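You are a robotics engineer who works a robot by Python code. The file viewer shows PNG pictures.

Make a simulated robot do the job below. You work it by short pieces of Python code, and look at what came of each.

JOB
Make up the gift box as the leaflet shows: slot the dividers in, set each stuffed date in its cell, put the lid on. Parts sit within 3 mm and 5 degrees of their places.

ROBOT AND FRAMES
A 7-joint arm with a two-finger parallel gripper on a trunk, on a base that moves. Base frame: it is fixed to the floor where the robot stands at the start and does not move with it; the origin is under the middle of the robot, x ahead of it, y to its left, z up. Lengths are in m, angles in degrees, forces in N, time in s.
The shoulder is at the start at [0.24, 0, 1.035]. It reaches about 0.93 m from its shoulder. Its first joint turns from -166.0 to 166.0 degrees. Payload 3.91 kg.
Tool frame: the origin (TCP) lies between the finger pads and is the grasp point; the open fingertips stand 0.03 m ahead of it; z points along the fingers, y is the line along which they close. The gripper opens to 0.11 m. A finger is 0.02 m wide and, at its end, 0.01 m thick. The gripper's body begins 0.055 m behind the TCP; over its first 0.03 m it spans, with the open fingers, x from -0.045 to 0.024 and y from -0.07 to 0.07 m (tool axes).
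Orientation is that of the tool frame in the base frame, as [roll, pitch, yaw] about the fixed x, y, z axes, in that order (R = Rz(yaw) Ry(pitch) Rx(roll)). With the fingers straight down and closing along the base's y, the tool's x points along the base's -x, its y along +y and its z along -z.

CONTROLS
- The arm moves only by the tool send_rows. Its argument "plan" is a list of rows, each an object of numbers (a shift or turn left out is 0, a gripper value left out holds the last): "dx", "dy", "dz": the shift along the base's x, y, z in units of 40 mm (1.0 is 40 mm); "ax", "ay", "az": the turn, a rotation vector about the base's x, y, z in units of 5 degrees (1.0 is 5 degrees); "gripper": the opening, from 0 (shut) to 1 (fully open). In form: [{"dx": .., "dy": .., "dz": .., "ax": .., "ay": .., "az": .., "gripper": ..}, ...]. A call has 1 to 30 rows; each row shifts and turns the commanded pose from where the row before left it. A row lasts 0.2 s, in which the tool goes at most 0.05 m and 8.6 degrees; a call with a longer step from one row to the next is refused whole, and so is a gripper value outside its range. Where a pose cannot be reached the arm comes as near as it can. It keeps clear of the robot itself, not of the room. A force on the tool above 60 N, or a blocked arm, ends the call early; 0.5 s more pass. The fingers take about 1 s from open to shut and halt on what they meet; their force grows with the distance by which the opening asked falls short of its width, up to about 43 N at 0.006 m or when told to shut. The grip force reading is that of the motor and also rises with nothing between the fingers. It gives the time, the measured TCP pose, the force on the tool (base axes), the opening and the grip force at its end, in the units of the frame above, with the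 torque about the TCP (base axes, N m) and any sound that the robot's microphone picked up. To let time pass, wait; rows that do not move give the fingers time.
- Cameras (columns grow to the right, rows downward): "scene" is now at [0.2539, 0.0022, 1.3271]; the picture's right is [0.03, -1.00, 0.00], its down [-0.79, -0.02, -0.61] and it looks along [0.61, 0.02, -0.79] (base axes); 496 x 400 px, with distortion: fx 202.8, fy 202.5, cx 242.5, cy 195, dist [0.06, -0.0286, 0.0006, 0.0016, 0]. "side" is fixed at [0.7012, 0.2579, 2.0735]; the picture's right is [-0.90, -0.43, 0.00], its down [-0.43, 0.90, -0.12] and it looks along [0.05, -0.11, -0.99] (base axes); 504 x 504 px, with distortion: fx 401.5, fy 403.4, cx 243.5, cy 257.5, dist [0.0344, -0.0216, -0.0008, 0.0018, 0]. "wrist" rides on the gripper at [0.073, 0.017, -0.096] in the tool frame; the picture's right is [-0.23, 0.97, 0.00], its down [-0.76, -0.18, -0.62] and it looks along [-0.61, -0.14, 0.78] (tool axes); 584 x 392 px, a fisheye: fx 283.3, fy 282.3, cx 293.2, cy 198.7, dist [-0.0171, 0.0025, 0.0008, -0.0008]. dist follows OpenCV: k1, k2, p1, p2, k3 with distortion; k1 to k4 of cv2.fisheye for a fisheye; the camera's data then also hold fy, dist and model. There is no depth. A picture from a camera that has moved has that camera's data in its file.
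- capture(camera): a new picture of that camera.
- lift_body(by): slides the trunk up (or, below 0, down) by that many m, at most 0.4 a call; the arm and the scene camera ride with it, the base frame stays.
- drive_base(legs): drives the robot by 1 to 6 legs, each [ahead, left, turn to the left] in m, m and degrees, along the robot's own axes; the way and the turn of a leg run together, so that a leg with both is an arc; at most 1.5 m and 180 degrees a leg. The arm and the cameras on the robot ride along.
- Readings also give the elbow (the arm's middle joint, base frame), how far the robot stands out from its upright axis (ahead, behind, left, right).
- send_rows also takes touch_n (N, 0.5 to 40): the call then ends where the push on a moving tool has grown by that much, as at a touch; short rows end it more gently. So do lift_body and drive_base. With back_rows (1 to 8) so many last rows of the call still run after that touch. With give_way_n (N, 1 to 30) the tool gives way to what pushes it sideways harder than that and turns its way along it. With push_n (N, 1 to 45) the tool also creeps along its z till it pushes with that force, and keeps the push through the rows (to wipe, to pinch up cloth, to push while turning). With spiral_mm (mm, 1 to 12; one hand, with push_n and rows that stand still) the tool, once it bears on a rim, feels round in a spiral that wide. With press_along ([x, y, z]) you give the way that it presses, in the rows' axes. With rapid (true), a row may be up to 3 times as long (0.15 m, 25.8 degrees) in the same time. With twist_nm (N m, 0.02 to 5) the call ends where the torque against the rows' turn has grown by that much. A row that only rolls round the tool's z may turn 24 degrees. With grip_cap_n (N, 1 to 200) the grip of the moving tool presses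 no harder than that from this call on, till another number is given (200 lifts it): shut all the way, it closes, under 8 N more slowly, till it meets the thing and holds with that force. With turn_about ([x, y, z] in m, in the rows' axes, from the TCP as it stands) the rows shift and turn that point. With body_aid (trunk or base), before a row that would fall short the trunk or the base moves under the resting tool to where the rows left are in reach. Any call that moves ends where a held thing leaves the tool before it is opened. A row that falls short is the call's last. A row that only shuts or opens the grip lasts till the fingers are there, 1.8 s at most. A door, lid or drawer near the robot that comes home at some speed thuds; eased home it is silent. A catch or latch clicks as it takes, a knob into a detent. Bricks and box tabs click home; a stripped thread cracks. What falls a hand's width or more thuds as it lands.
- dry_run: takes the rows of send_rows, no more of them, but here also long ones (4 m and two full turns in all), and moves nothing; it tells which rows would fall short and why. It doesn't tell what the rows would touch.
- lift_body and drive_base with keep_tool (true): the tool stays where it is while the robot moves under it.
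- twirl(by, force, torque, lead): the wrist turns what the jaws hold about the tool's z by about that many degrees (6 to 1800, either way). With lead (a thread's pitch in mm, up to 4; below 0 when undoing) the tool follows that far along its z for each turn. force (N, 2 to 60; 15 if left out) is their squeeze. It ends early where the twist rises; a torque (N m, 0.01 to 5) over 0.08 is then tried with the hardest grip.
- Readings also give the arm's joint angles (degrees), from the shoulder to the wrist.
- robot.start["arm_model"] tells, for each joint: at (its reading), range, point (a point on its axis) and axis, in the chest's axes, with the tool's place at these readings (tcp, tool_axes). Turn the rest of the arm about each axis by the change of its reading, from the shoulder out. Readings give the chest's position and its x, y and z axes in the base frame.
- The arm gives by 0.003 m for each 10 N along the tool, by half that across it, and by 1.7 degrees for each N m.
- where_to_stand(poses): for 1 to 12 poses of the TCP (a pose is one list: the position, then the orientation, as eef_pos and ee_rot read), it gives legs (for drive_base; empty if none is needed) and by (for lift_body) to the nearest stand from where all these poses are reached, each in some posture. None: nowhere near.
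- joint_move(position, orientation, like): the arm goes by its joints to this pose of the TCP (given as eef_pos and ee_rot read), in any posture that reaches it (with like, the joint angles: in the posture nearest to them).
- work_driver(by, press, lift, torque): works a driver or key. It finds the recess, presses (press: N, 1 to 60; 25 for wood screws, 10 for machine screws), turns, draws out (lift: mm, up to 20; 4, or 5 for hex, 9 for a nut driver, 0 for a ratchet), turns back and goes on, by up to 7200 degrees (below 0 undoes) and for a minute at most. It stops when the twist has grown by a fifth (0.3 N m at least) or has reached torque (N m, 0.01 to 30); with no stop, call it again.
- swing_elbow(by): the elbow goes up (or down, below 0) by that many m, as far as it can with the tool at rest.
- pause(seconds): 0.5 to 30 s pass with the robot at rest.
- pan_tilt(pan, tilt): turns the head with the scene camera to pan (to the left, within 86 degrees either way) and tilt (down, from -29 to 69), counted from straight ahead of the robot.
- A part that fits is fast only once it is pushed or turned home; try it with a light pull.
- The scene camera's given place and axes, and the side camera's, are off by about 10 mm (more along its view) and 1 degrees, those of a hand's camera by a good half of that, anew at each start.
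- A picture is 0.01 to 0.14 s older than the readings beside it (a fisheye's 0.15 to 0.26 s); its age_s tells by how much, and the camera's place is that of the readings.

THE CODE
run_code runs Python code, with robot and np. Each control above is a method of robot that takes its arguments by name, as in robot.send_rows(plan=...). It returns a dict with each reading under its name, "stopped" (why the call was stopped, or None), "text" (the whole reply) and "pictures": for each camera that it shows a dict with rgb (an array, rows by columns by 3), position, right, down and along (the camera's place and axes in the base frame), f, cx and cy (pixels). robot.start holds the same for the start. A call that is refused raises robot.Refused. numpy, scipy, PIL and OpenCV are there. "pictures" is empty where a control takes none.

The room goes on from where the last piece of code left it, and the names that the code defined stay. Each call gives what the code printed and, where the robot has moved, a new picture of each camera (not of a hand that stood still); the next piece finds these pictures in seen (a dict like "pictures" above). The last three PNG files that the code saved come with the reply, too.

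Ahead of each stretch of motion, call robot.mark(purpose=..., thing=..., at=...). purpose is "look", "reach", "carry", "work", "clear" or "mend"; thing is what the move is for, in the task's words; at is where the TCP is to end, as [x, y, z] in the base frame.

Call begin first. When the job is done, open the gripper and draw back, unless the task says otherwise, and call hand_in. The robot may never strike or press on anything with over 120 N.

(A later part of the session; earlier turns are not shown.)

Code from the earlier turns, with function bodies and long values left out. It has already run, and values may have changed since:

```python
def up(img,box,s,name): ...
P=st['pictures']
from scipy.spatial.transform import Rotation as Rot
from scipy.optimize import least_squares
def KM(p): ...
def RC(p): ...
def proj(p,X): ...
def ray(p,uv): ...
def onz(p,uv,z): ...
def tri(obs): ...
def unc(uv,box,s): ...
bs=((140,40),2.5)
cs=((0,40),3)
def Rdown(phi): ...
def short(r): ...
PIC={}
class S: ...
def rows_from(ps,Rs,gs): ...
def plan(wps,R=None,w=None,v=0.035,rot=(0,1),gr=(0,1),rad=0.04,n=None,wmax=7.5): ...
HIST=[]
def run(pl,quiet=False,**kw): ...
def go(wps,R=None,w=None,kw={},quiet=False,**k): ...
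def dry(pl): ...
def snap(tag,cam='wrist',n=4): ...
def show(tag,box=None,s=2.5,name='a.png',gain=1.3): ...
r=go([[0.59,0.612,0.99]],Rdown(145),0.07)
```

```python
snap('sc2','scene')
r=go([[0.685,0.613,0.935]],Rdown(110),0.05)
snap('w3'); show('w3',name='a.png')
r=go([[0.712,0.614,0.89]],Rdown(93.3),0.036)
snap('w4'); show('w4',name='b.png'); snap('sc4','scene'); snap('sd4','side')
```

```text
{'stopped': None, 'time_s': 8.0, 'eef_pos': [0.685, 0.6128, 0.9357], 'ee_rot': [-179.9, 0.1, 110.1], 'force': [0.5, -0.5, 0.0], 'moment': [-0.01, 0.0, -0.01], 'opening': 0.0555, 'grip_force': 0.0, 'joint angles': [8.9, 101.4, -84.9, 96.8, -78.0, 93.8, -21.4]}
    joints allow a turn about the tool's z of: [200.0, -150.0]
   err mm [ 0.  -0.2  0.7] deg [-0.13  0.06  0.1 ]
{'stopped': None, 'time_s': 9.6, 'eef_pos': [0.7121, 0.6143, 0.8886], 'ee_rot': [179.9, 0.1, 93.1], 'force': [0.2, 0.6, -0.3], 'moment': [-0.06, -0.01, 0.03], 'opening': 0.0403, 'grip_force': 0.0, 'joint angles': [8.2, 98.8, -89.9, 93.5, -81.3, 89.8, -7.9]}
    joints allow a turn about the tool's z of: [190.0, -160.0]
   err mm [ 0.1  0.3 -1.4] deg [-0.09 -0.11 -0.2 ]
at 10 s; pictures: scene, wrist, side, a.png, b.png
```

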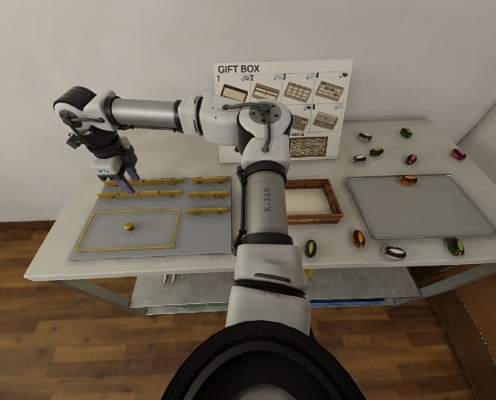

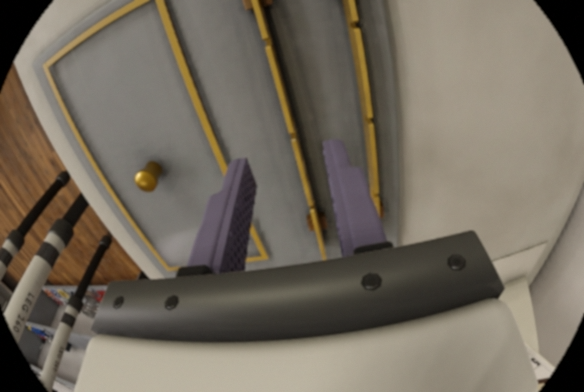

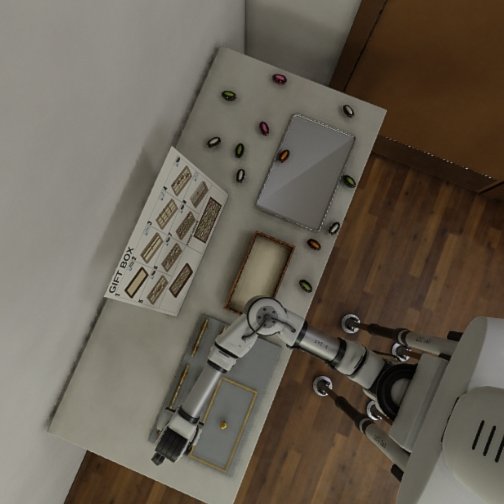

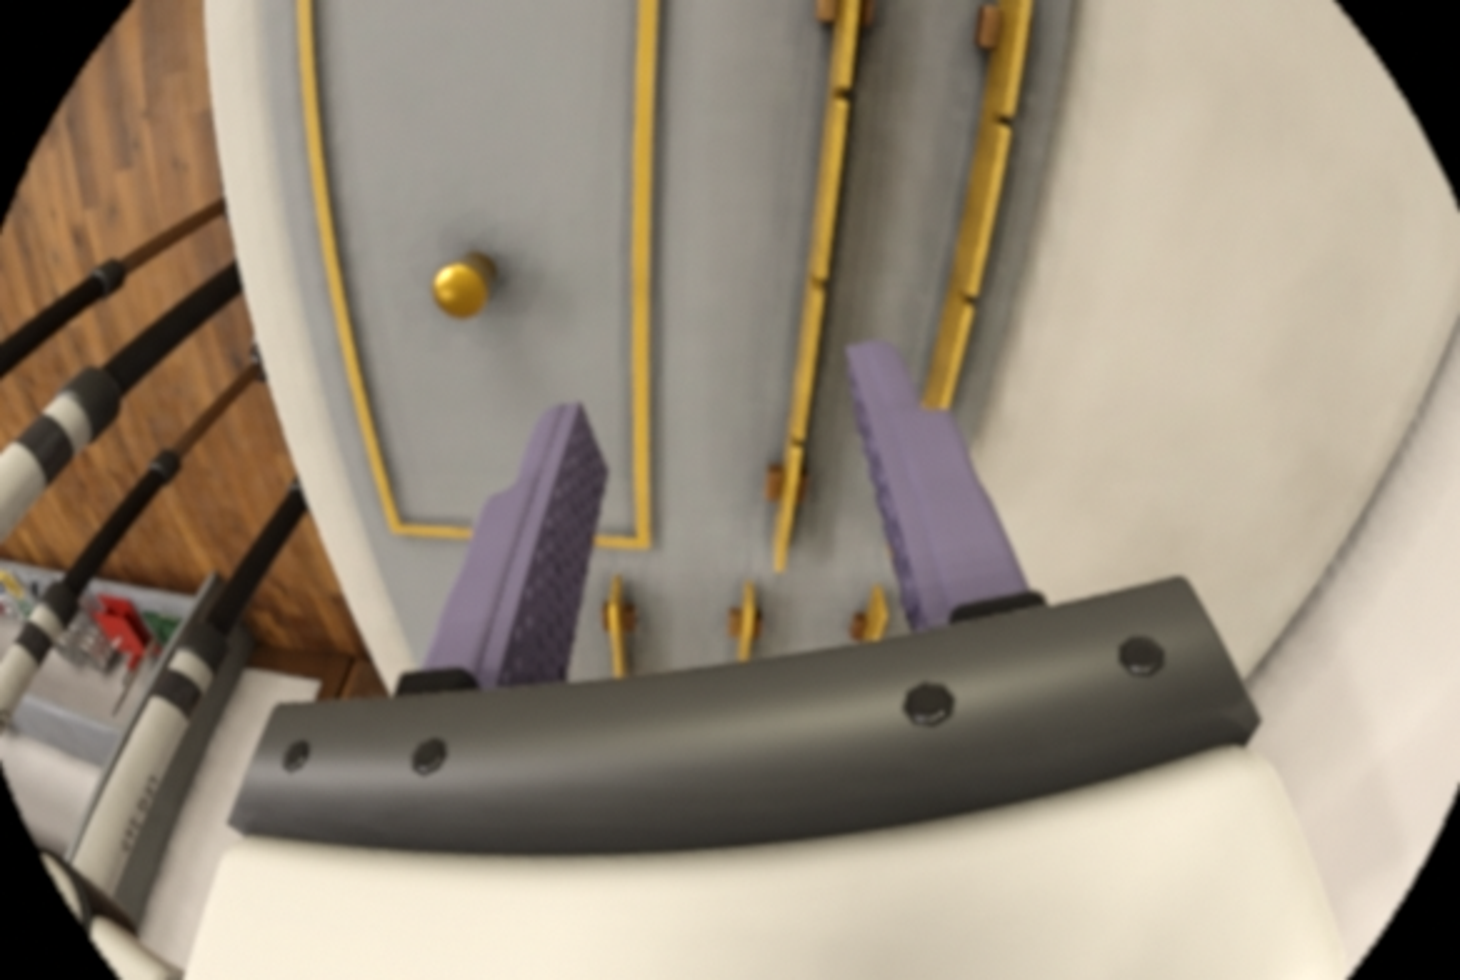

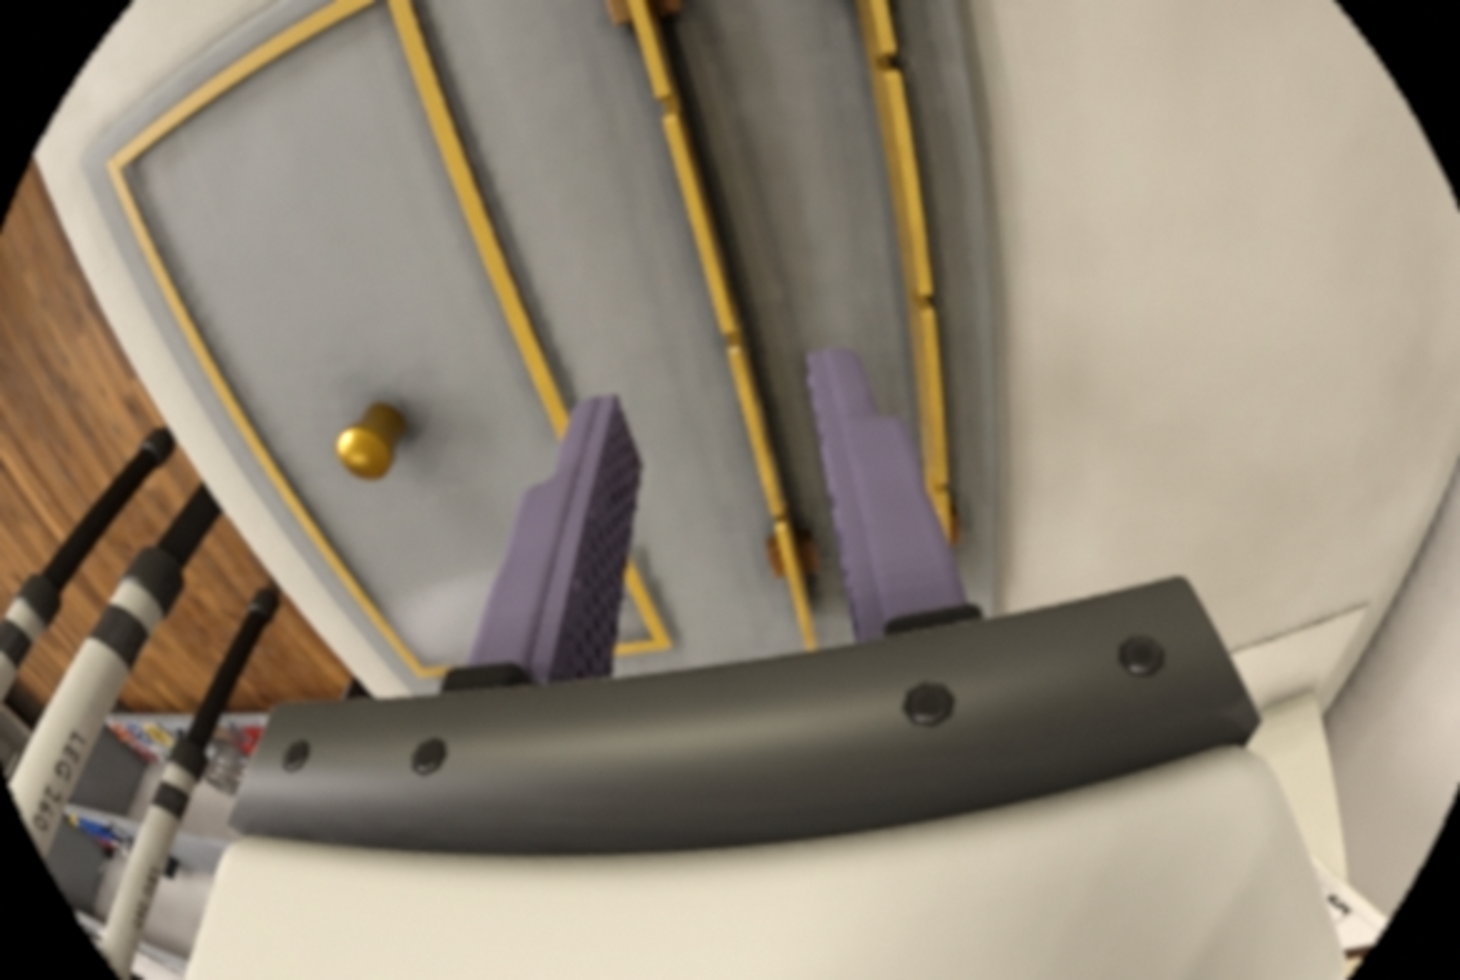

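```python
# nominal camera in tool frame, from the readings
for t in ['w2','w3','w4']:
    p=PIC[t]; rd=p['read']; Rm=Rot.from_euler('xyz',rd['ee_rot'],degrees=True).as_matrix()
    print(t,Rm.T@(p['position']-rd['eef_pos']),(Rm.T@RC(p)).T.ravel())
    Rm=p['cR'].as_matrix(); print('  cmd',Rm.T@(p['position']-p['cp']),(Rm.T@RC(p)).T.ravel())
show('w1',(140,90,440,290),5,'a.png'); show('w4',(200,100,400,280),7,'b.png'); show('w0',(140,90,560,290),3.5,'c.png')
```

```text
w2 [ 0.0719  0.0163 -0.0956] [-0.2274  0.9738  0.0009 -0.7606 -0.177  -0.6246 -0.6081 -0.1427  0.7809]
  cmd [ 0.0719  0.0169 -0.0952] [-0.2257  0.9742 -0.0004 -0.762  -0.1768 -0.623  -0.607  -0.1403  0.7822]
w3 [ 0.0722  0.0181 -0.0957] [-0.2271  0.9739  0.0002 -0.7624 -0.1776 -0.6222 -0.6059 -0.1414  0.7828]
  cmd [ 0.0722  0.0181 -0.0962] [-0.2254  0.9743  0.0015 -0.7616 -0.1752 -0.6239 -0.6076 -0.1417  0.7815]
w4 [ 0.0723  0.0161 -0.0948] [-0.2271  0.9739 -0.0005 -0.7609 -0.1777 -0.6241 -0.6079 -0.1413  0.7813]
  cmd [ 0.0727  0.0163 -0.0933] [-0.2304  0.9731 -0.0026 -0.7591 -0.1814 -0.6251 -0.6088 -0.1421  0.7805]
at 10 s; pictures: a.png, b.png, c.png
```

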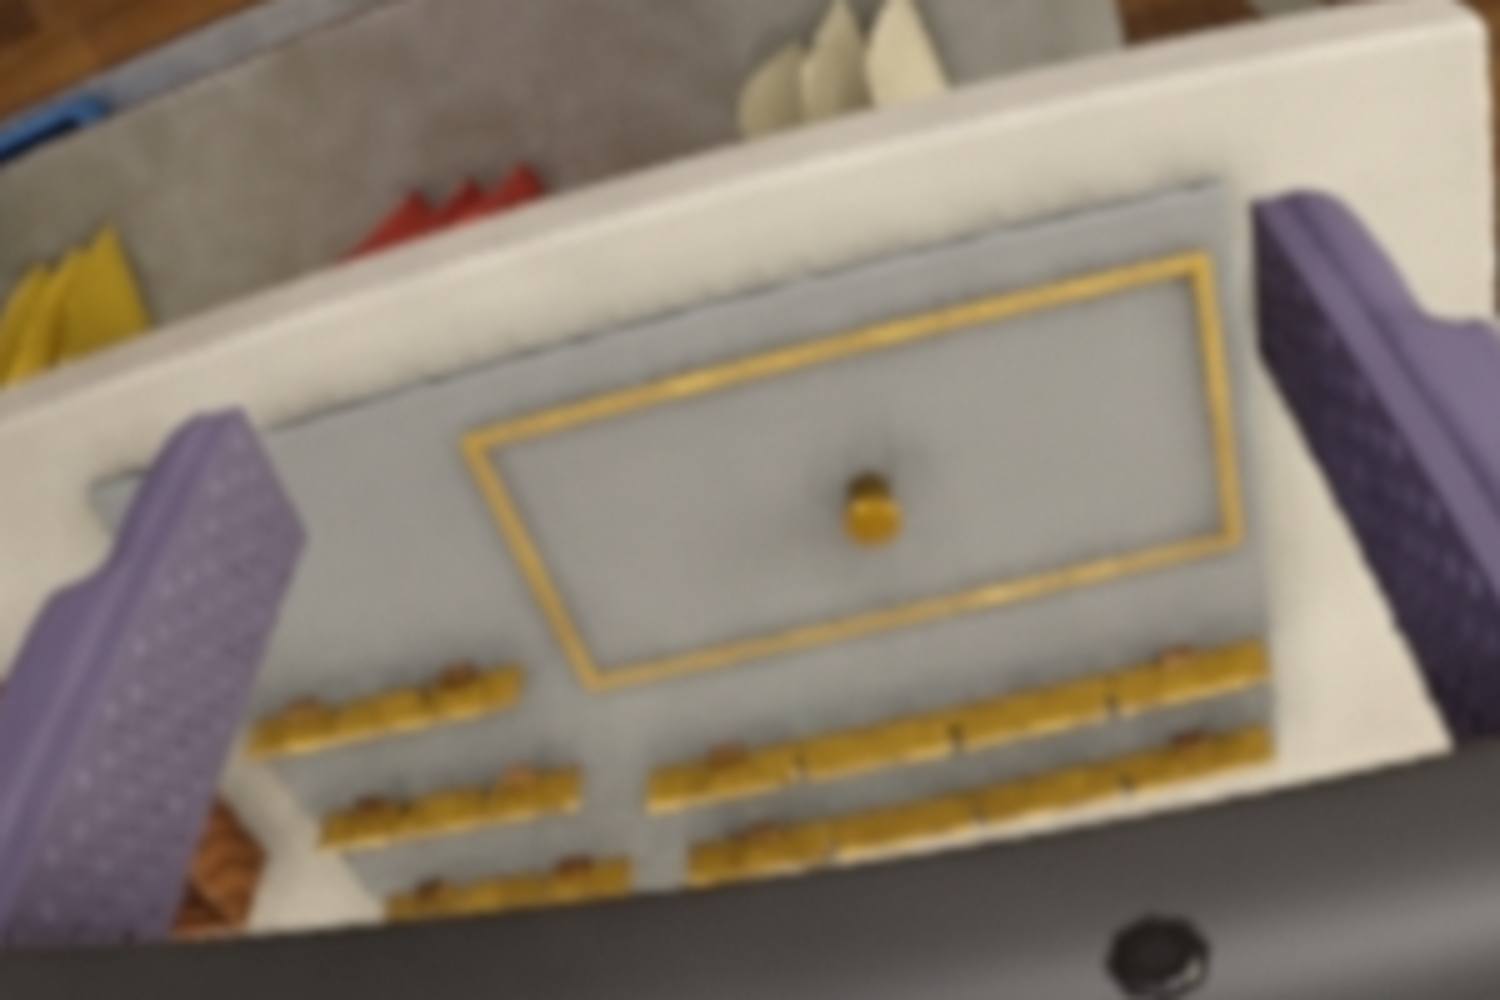

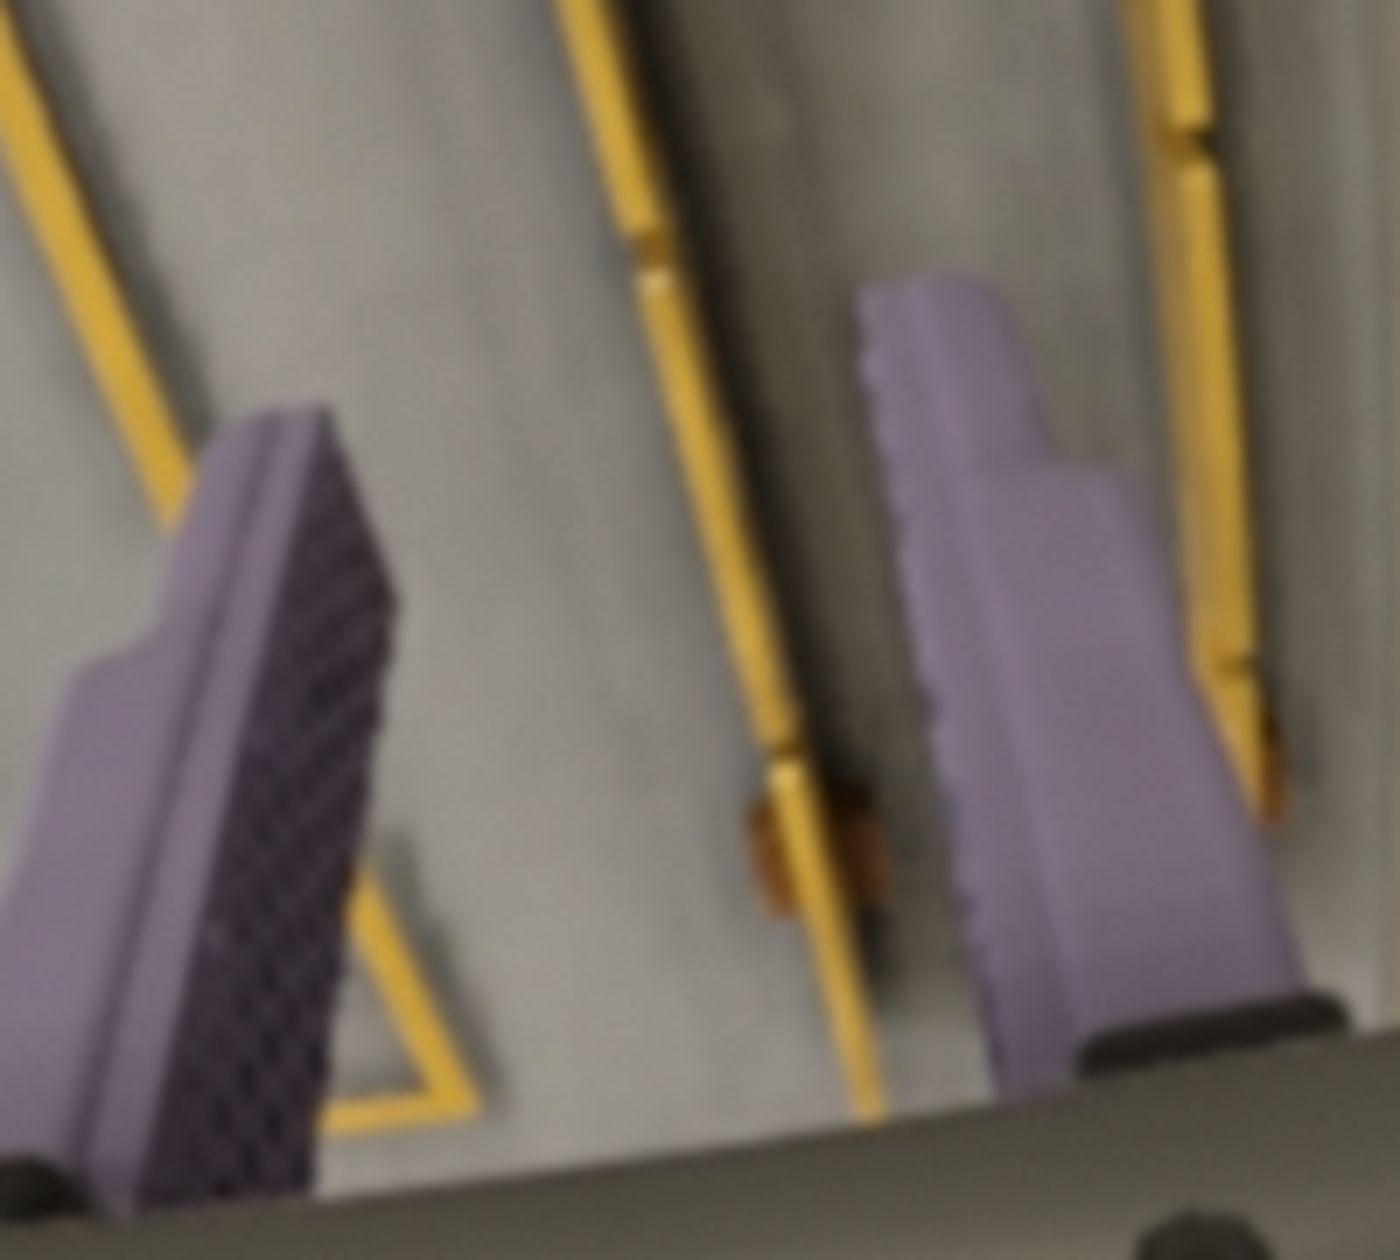

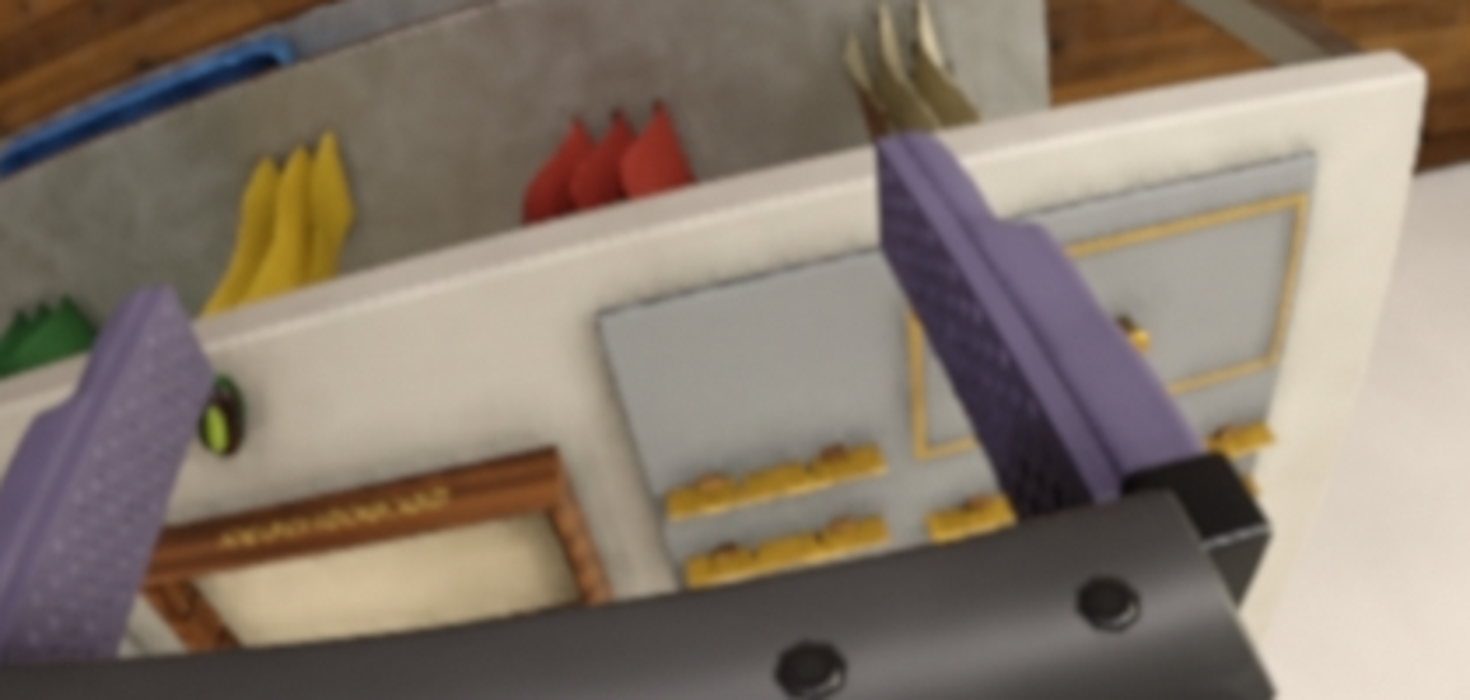

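```python
print(seen['wrist']['position'],PIC['w4']['position'],PIC['w4']['read']['eef_pos'])
for i in range(3):
    c=robot.capture(camera='wrist')['pictures']['wrist']; print(c['position'],c['right'])
C0=np.array([0.0725,0.0170,-0.0956]); 
M0=np.array([[-0.2272,0.9739,0.0],[-0.7613,-0.1775,-0.6236],[-0.6073,-0.1418,0.7817]]).T
u,s_,vt=np.linalg.svd(M0);M0=u@vt
def toolpose(p):
    Rt=RC(p)@M0.T
    a=p['position']-Rt@C0; b=np.array(p['read']['eef_pos'])
    return (a+b)/2,Rt
PIC['w0']['read']=robot.start
def wcam(p,cal,dp=np.zeros(6),tool=False):
    q={k:p[k] for k in ['f','fy','cx','cy','dist','model']}
    if tool: t,Rt=np.zeros(3),np.eye(3)
    else:
        t,Rt=toolpose(p); t=t+dp[:3]; Rt=Rot.from_rotvec(dp[3:]).as_matrix()@Rt
    M=Rt@Rot.from_rotvec(cal[3:]).as_matrix()@M0
    q['position']=t+Rt@(C0+cal[:3]); q['right'],q['down'],q['along']=M.T
    if 'rgb' in p:q['rgb']=p['rgb']
    return q
F=lambda uv,b=(0,0),s=2.5: unc(uv,b,s)
OBS=[]
def add(tag,d,b=(0,0),s=2.5,sig=0.5):
    for k,uv in d.items(): OBS.append((tag,k,unc(uv,b,s),sig))
add('w2',dict(lFR=(463,384),lBR=(668,507),lBL=(1036,133),knob=(727,264),L2n0=(1037,320),L2n2=(846,496),L1n0=(1095,388),L1n2=(912,545),matFR=(343,537)),sig=0.7)
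add('w3',dict(lFR=(391,535),lBR=(650,549),knob=(461,290),L2n0=(844,94),L2n1=(821,281),L2n2=(798,443),L1n0=(1008,122),L1n1=(971,301)))
add('w4',dict(lFL=(107,166),lFR=(420,676),knob=(364,452),L2n0=(669,107),L1n0=(891,62)))
add('w4',dict(lBR=(484,1113),L2n1=(649,252),L2n2=(783,750),L1n1=(1194,146),L1n2=(1238,668)),(200,100),7)
add('w1',dict(lFR=(458,438),lFL=(1211,254),lBL=(1245,545),lBR=(590,692),knob=(873,521),L2n0=(1114,712),L2n1=(958,748),L2n2=(799,778),matFR=(88,484)),(140,90),5,0.7)
add('w0',dict(lFL=(1308,196),lBR=(917,461),matFR=(597,314)),(140,90),3.5,0.8)
FING=[(0.036,1,-1,unc((328,402),(200,100),7)),(0.036,-1,-1,unc((401,598),(200,100),7)),(0.036,1,1,unc((857,287),(200,100),7)),
      (0.11,1,-1,unc((242,405),(140,90),5)),(0.11,-1,-1,unc((308,535),(140,90),5)),(0.11,1,1,unc((1250,203),(140,90),5)),(0.11,-1,1,unc((1258,355),(140,90),5))]
def BA(usef=True,verbose=True):
    tags=sorted({o[0] for o in OBS}); names=sorted({o[1] for o in OBS})
    X0=[]
    for n in names:
        ob=[(wcam(PIC[o[0]],np.zeros(6)),o[2]) for o in OBS if o[1]==n]
        X0.append(tri(ob)[0] if len(ob)>1 else onz(*ob[0],0.8)[0])
    x0=np.r_[np.zeros(6+3),np.zeros(6*len(tags)),np.ravel(X0)]
    def res(x):
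        cal=x[:6];fg=x[6:9];dp=x[9:9+6*len(tags)].reshape(-1,6);X=x[9+6*len(tags):].reshape(-1,3)
        cams={t:wcam(PIC[t],cal,dp[i]) for i,t in enumerate(tags)}
        r=[(proj(cams[t],X[names.index(n)])[0]-uv)/sg for t,n,uv,sg in OBS]
        ct=wcam(PIC['w4'],cal,tool=True)
        if usef: r+=[(proj(ct,[sx*(0.01+fg[0]),sy*(w/2+fg[1]),0.03+fg[2]])[0]-uv)/0.5 for w,sx,sy,uv in FING]
        r+=[cal[:3]/0.005,cal[3:]/0.01,fg/np.array([0.001,0.0005,0.001]),(dp[:,:3]/0.0005).ravel(),(dp[:,3:]/0.0015).ravel()]
        return np.concatenate(r)
    so=least_squares(res,x0,x_scale=0.001); x=so.x
    cov=np.linalg.inv(so.jac.T@so.jac); sd=np.sqrt(np.diag(cov))
    X=dict(zip(names,x[9+6*len(tags):].reshape(-1,3))); DP=dict(zip(tags,x[9:9+6*len(tags)].reshape(-1,6)))
    if verbose:
        print('cost',so.cost*2,len(so.fun)-len(x));print('cal mm',x[:3]*1e3,sd[:3]*1e3,'deg',np.degrees(x[3:6]),np.degrees(sd[3:6]),'fg',x[6:9]*1e3)
        for i,n in enumerate(names): print(n,X[n],sd[9+6*len(tags)+3*i:][:3]*1e3)
        for t in tags: print(t,DP[t][:3]*1e3,np.degrees(DP[t][3:]))
        for i,o in enumerate(OBS):
            e=so.fun[2*i:2*i+2]
            if np.abs(e).max()>2: print('big',o[:2],e)
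        print(so.fun[2*len(OBS):2*len(OBS)+14])
    return x[:6],X,DP
BA(False);CAL,X,DP=BA()
```

```text
[0.7241 0.6875 0.9833] [0.7241 0.6875 0.9833] [0.7121, 0.6143, 0.8886]
[0.7241 0.6875 0.9833] [ 0.9848 -0.1741  0.0026]
[0.7241 0.6875 0.9833] [ 0.9848 -0.1741  0.0026]
[0.7241 0.6875 0.9833] [ 0.9848 -0.1741  0.0026]
cost 24.692741976134727 42
cal mm [6.5484 2.5597 0.1284] [1.9085 1.9492 4.9983] deg [-0.1089 -0.0802 -0.3868] [0.2362 0.2157 0.2478] fg [-0.  0.  0.]
L1n0 [0.7611 0.681  0.8201] [1.8092 1.6768 5.6072]
L1n1 [0.7645 0.6199 0.8214] [1.7554 1.7726 5.9449]
L1n2 [0.7686 0.5575 0.8203] [1.5069 1.6479 5.4751]
L2n0 [0.7104 0.6776 0.8201] [1.6026 1.5954 5.3489]
L2n1 [0.7141 0.6171 0.8217] [1.4203 1.4082 5.414 ]
L2n2 [0.7181 0.5548 0.8203] [1.2635 1.2481 5.3265]
knob [0.5982 0.6037 0.8227] [1.393  1.2448 5.2425]
lBL [0.6495 0.7312 0.8081] [2.7954 1.9873 6.7742]
lBR [0.6672 0.4828 0.8064] [1.0547 1.1679 5.2965]
lFL [0.5299 0.7232 0.8072] [1.9453 1.8679 5.2071]
lFR [0.5458 0.475  0.807 ] [1.2098 1.1644 5.3477]
matFR [0.5353 0.3245 0.7997] [1.4661 1.5519 5.5549]
w0 [-0.0212  0.0181  0.0074] [ 0.0079  0.0027 -0.0002]
w1 [ 0.0888 -0.0318  0.0994] [-0.0263 -0.0204  0.0215]
w2 [-0.0735  0.1643 -0.0485] [ 0.0306  0.009  -0.0035]
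w3 [-0.3958 -0.261  -0.3603] [ 0.0199 -0.003   0.0129]
w4 [0.4017 0.1104 0.3019] [-0.0305  0.0083 -0.0225]
[ 1.3097  0.5119  0.0257 -0.1901 -0.14   -0.6752 -0.      0.      0.     -0.0424  0.0361  0.0148  0.1775 -0.0636]
cost 57.48644859340507 56
cal mm [ 5.9462  3.9088 -5.5652] [0.6207 0.3864 1.2088] deg [-0.0243 -0.1383 -0.2312] [0.1376 0.1718 0.1036] fg [-0.2119  2.2814  0.226 ]
L1n0 [0.7621 0.6804 0.8261] [0.8314 0.6393 2.4231]
L1n1 [0.7653 0.6194 0.8275] [1.0114 1.3301 3.1522]
L1n2 [0.7693 0.5571 0.8264] [0.8115 1.4236 2.1849]
L2n0 [0.7116 0.6772 0.8261] [0.4743 0.5948 1.8085]
L2n1 [0.7151 0.6168 0.8279] [0.4603 0.8172 1.9956]
L2n2 [0.719  0.5545 0.8265] [0.4918 0.9547 1.7667]
knob [0.5993 0.6036 0.8288] [0.6217 0.621  1.4676]
lBL [0.6508 0.7309 0.814 ] [2.2699 1.3234 4.6013]
lBR [0.6679 0.4826 0.8126] [0.5568 0.9839 1.6917]
lFL [0.5312 0.7231 0.8132] [1.1009 0.7988 1.4295]
lFR [0.5465 0.4751 0.8132] [0.808  0.9808 1.6707]
matFR [0.5356 0.3247 0.8062] [1.2469 1.4059 2.1185]
w0 [-0.07    0.0518 -0.0065] [0.0131 0.0116 0.0092]
w1 [ 0.1306 -0.0702  0.1008] [-0.0325 -0.0243  0.02  ]
w2 [-0.0693  0.0359 -0.0136] [ 0.0186  0.0091 -0.0091]
w3 [-0.4185 -0.2505 -0.3627] [ 0.0221 -0.0029  0.0106]
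w4 [0.4272 0.2329 0.2819] [-0.0285  0.0043 -0.0233]
[ 1.0344 -0.728   1.2344  0.1515 -1.3654  1.7123 -0.5196  0.065  -0.7154 -0.3686  0.3646 -0.9491  0.0807  0.1402]
at 10 s; pictures: none, as the robot has not moved
```

```python
r=robot.pause(seconds=0.5); short(r)
snap('w4b'); print(PIC['w4b']['position'],np.abs(PIC['w4b']['rgb']-PIC['w4']['rgb']).mean())
show('w4b',(200,100,400,280),7,'a.png'); show('w3',(160,100,420,290),5.5,'b.png'); show('w2',(140,100,450,290),4.8,'c.png')
```

```text
{'stopped': None, 'time_s': 10.1, 'eef_pos': [0.7121, 0.6143, 0.8886], 'ee_rot': [179.9, 0.1, 93.1], 'force': [-0.3, 0.0, 0.4], 'moment': [-0.01, 0.0, 0.0], 'opening': 0.0363, 'grip_force': 0.1, 'joint angles': [8.2, 98.8, -89.9, 93.5, -81.3, 89.8, -7.9]}
    mean force: [-0.01, 0.14, -0.14]
[0.7241 0.6875 0.9833] 1.0106719
at 10 s; pictures: scene, wrist, side, a.png, b.png, c.png
```

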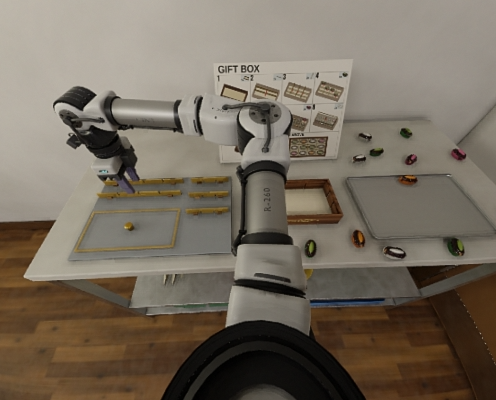

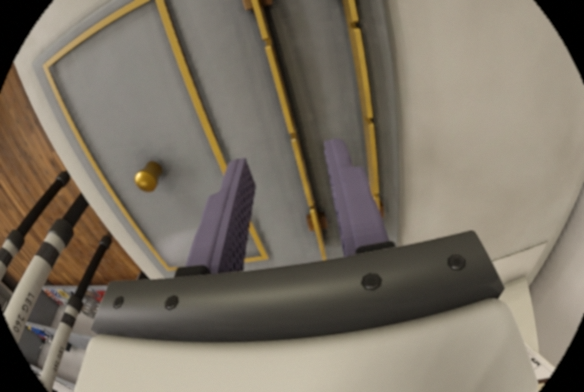

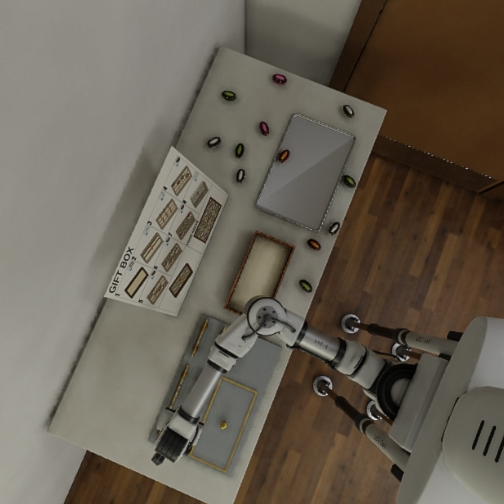

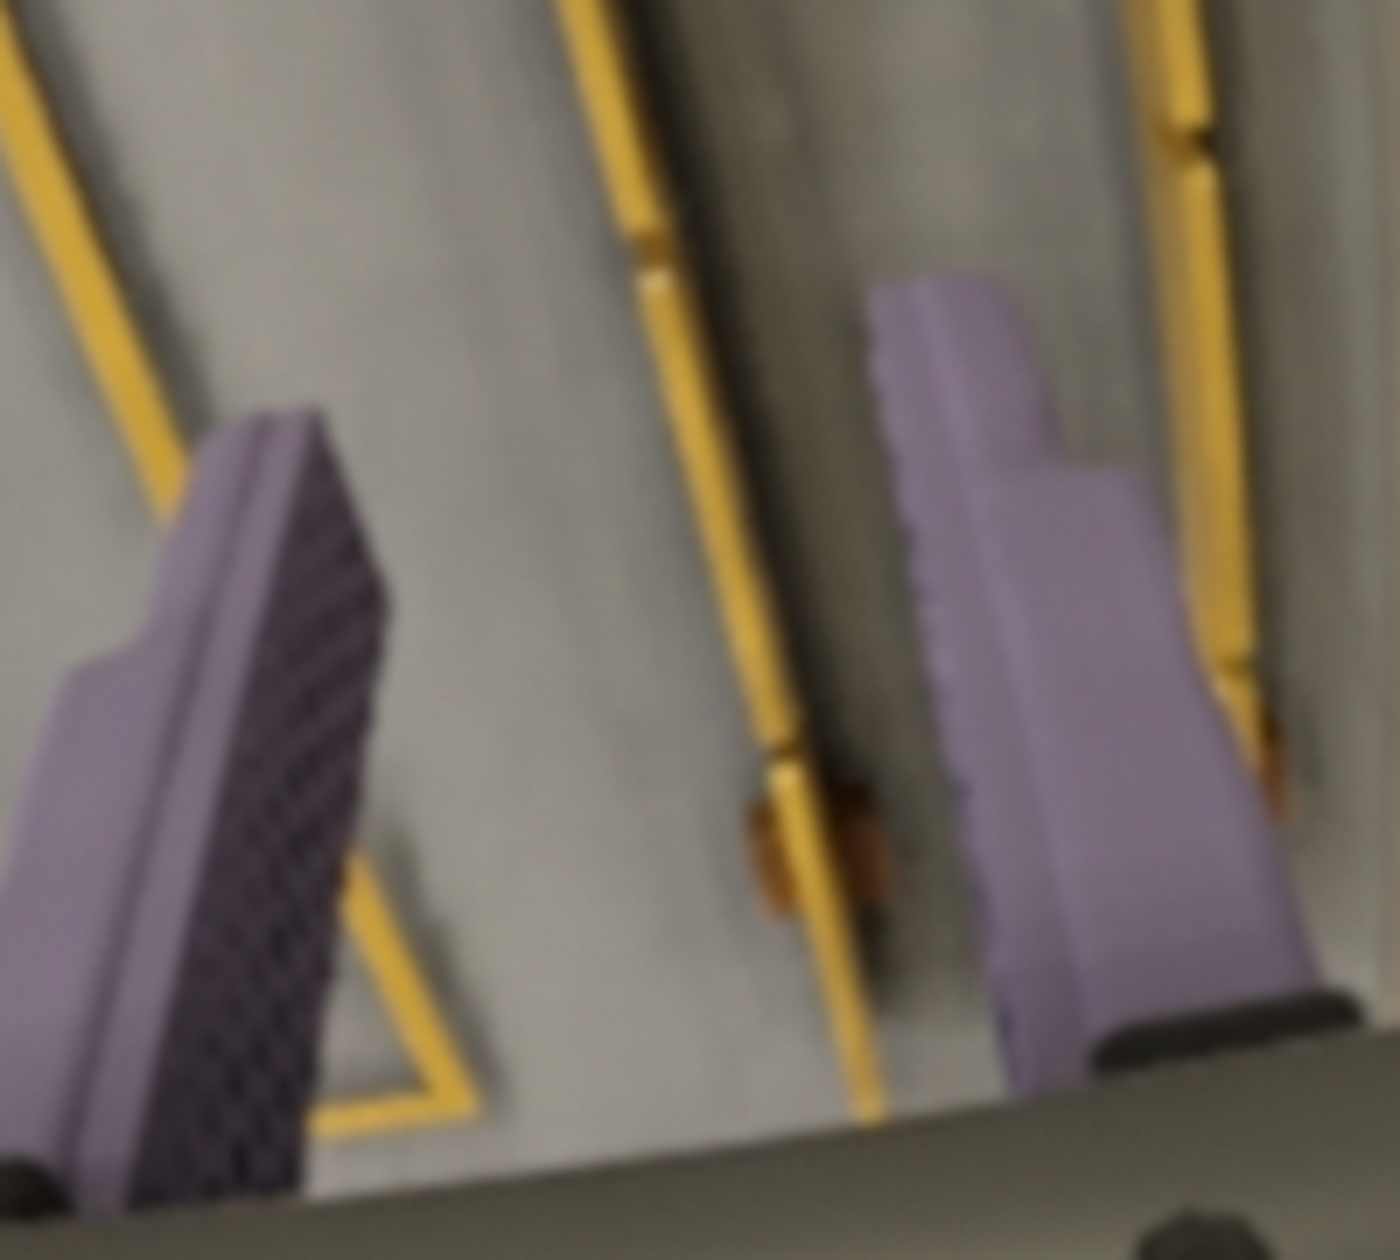

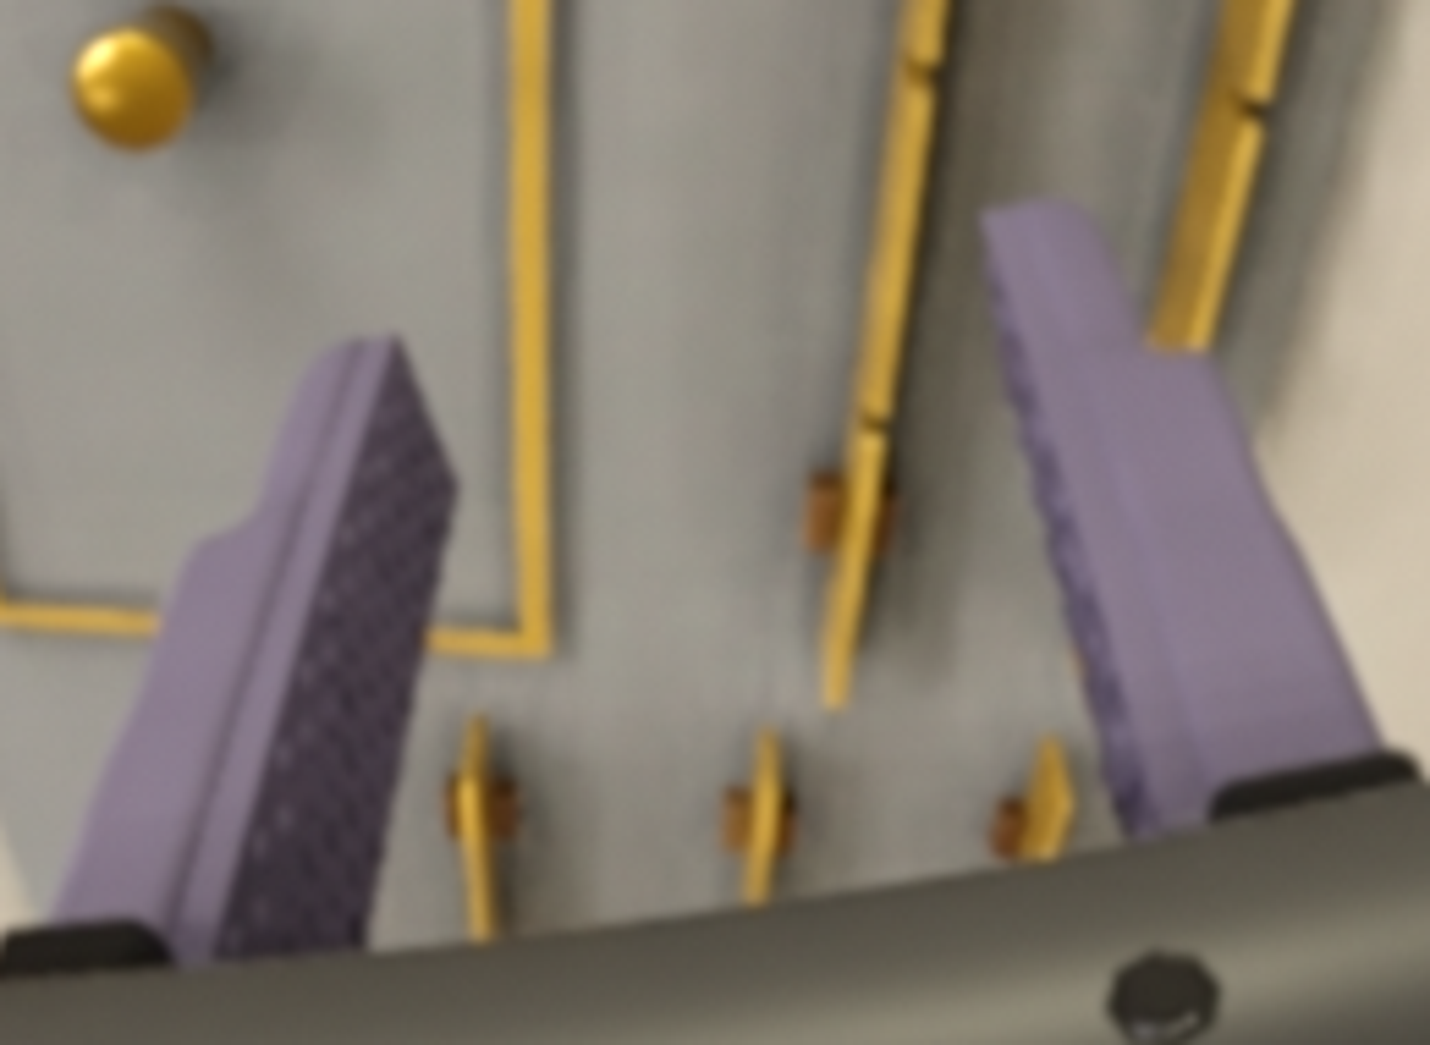

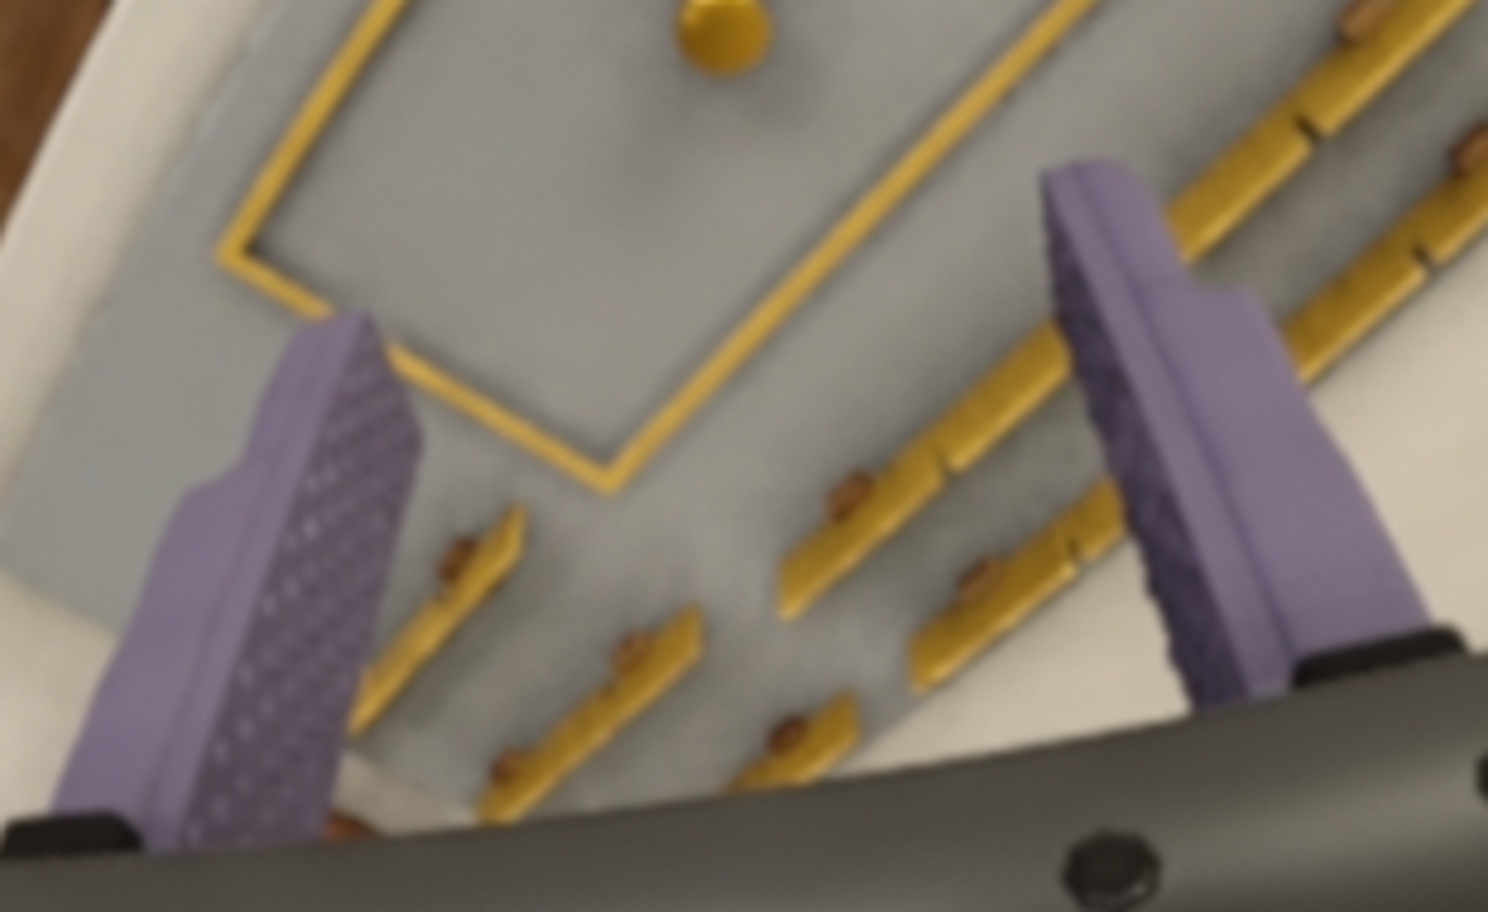

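```python
FING=[(0.0363,1,-1,unc((319,404),(200,100),7)),(0.0363,-1,-1,unc((391,600),(200,100),7)),(0.0363,1,1,unc((866,284),(200,100),7)),
      (0.11,1,-1,unc((242,405),(140,90),5)),(0.11,-1,-1,unc((308,535),(140,90),5)),(0.11,1,1,unc((1250,203),(140,90),5)),(0.11,-1,1,unc((1258,355),(140,90),5)),
      (0.0702,1,-1,unc((368,310),(140,100),4.8)),(0.0702,-1,-1,unc((423,438),(140,100),4.8)),(0.0702,1,1,unc((1041,173),(140,100),4.8))]
import inspect
FGS=np.array([0.001,0.003,0.0007])
def BA(usef=True,verbose=True):
    tags=sorted({o[0] for o in OBS}); names=sorted({o[1] for o in OBS})
    X0=[]
    for n in names:
        ob=[(wcam(PIC[o[0]],CAL),o[2]) for o in OBS if o[1]==n]
        X0.append(tri(ob)[0] if len(ob)>1 else onz(*ob[0],0.8)[0])
    x0=np.r_[CAL,np.zeros(3),np.zeros(6*len(tags)),np.ravel(X0)]
    def res(x):
        cal=x[:6];fg=x[6:9];dp=x[9:9+6*len(tags)].reshape(-1,6);X=x[9+6*len(tags):].reshape(-1,3)
        cams={t:wcam(PIC[t],cal,dp[i]) for i,t in enumerate(tags)}
        r=[(proj(cams[t],X[names.index(n)])[0]-uv)/sg for t,n,uv,sg in OBS]
        ct=wcam(PIC['w4'],cal,tool=True)
        if usef: r+=[(proj(ct,[sx*(0.01+fg[0]),sy*(w/2+fg[1]),0.03+fg[2]])[0]-uv)/0.5 for w,sx,sy,uv in FING]
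        r+=[cal[:3]/0.005,cal[3:]/0.01,fg/FGS,(dp[:,:3]/0.0005).ravel(),(dp[:,3:]/0.0015).ravel()]
        return np.concatenate(r)
    so=least_squares(res,x0,x_scale=0.001); x=so.x
    cov=np.linalg.inv(so.jac.T@so.jac); sd=np.sqrt(np.diag(cov))
    X=dict(zip(names,x[9+6*len(tags):].reshape(-1,3))); DP=dict(zip(tags,x[9:9+6*len(tags)].reshape(-1,6)))
    if verbose:
        print('cost',so.cost*2,len(so.fun)-len(x));print('cal mm',x[:3]*1e3,sd[:3]*1e3,'deg',np.degrees(x[3:6]),np.degrees(sd[3:6]),'fg',x[6:9]*1e3)
        for i,n in enumerate(names): print(n,X[n],sd[9+6*len(tags)+3*i:][:3]*1e3)
        for t in tags: print(t,DP[t][:3]*1e3,np.degrees(DP[t][3:]))
        for i,o in enumerate(OBS):
            e=so.fun[2*i:2*i+2]
            if np.abs(e).max()>2: print('big',o[:2],e)
        print(so.fun[2*len(OBS):2*len(OBS)+2*len(FING)])
    return x[:6],X,DP
add('w2',dict(L2e=(787,620),L2eb=(779,565),L1e=(917,693),L1eb=(910,640),S3e=(527,547),S3eb=(522,505),S2e=(703,648),S2eb=(697,603),S1e=(860,733),S1eb=(853,690),S2f=(487,826)),(140,100),4.8,0.7)
add('w3',dict(L2e=(834,709),S3eb=(479,716),S2eb=(768,730),S1eb=(1051,735),S3e=(468,772),S1e=(1066,797)),(160,100),5.5,0.8)
add('w1',dict(L2e=(648,813),L2eb=(646,775),L1e=(690,886),L1eb=(688,848),S3e=(524,698),S3eb=(520,664),S2e=(583,806),S2eb=(580,768),S1e=(633,890),S1eb=(630,856),S2f=(322,848),S3f=(250,760)),(140,90),5,0.8)
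add('w0',dict(S3e=(887,471),S3f=(670,521),S2e=(889,540),S2f=(688,586),L2e=(931,541)),(140,90),3.5,0.8)
CAL,X,DP=BA()
```

```text
cost 81.48029920850831 94
cal mm [ 8.4722  4.1231 -9.4724] [0.6653 0.3796 1.0567] deg [-0.1363 -0.1948 -0.3127] [0.1286 0.1595 0.0955] fg [0.0311 4.1839 0.1867]
L1e [0.7693 0.4974 0.8346] [4.4709 2.9502 4.7766]
L1eb [0.7718 0.4954 0.8105] [4.5952 3.0178 5.2333]
L1n0 [0.7628 0.6827 0.8283] [0.8233 0.6649 2.316 ]
L1n1 [0.7661 0.6211 0.8297] [1.0186 1.3455 3.0908]
L1n2 [0.7702 0.5582 0.8287] [0.8057 1.4176 2.0586]
L2e [0.7227 0.4922 0.8313] [0.9364 1.1972 1.8425]
L2eb [0.7209 0.4916 0.8111] [3.2663 2.6683 4.5158]
L2n0 [0.7118 0.6794 0.8283] [0.4647 0.6224 1.6689]
L2n1 [0.7153 0.6184 0.83  ] [0.4546 0.8346 1.8608]
L2n2 [0.7193 0.5556 0.8287] [0.4869 0.9605 1.6178]
S1e [0.7755 0.4695 0.8283] [1.5777 1.9236 2.4557]
S1eb [0.7761 0.4673 0.8084] [1.6368 1.9824 2.6665]
S2e [0.715  0.4666 0.8292] [1.6767 1.3981 2.311 ]
S2eb [0.7143 0.4641 0.8099] [1.1368 1.7341 2.344 ]
S2f [0.7243 0.3449 0.8247] [1.8193 1.7487 2.3099]
S3e [0.6542 0.4639 0.8297] [0.812  1.1332 1.6804]
S3eb [0.6535 0.4598 0.8097] [0.9062 1.5677 2.1384]
S3f [0.6624 0.3412 0.8311] [3.447  1.7954 3.5726]
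knob [0.5986 0.605  0.8309] [0.6121 0.6334 1.2951]
lBL [0.6502 0.7332 0.8165] [2.256  1.3064 4.4882]
lBR [0.668  0.4835 0.815 ] [0.5501 0.9861 1.5271]
lFL [0.5302 0.7255 0.8154] [1.0402 0.8009 1.26  ]
lFR [0.5457 0.4756 0.8153] [0.798  0.9715 1.4943]
matFR [0.5346 0.3255 0.809 ] [1.222  1.3879 1.9714]
w0 [-0.0922  0.0108 -0.1263] [ 0.0035  0.0353 -0.0001]
w1 [0.1537 0.0007 0.1087] [-0.0124 -0.0169  0.0298]
w2 [-0.0109  0.0515  0.2386] [-0.0223 -0.0222  0.0022]
w3 [-0.3745 -0.3311 -0.3467] [ 0.0264 -0.0037  0.0125]
w4 [0.3239 0.2681 0.1256] [-0.0174  0.0065 -0.0302]
[-1.1115 -0.0073 -0.5503  0.4112  1.5828  1.8504 -1.094   0.3917 -1.4339 -0.302   1.1169 -0.712   0.6543 -0.0071  1.5605 -1.1837  2.4531 -0.3662 -3.0381
 -0.1609]
at 10 s; pictures: none, as the robot has not moved
```

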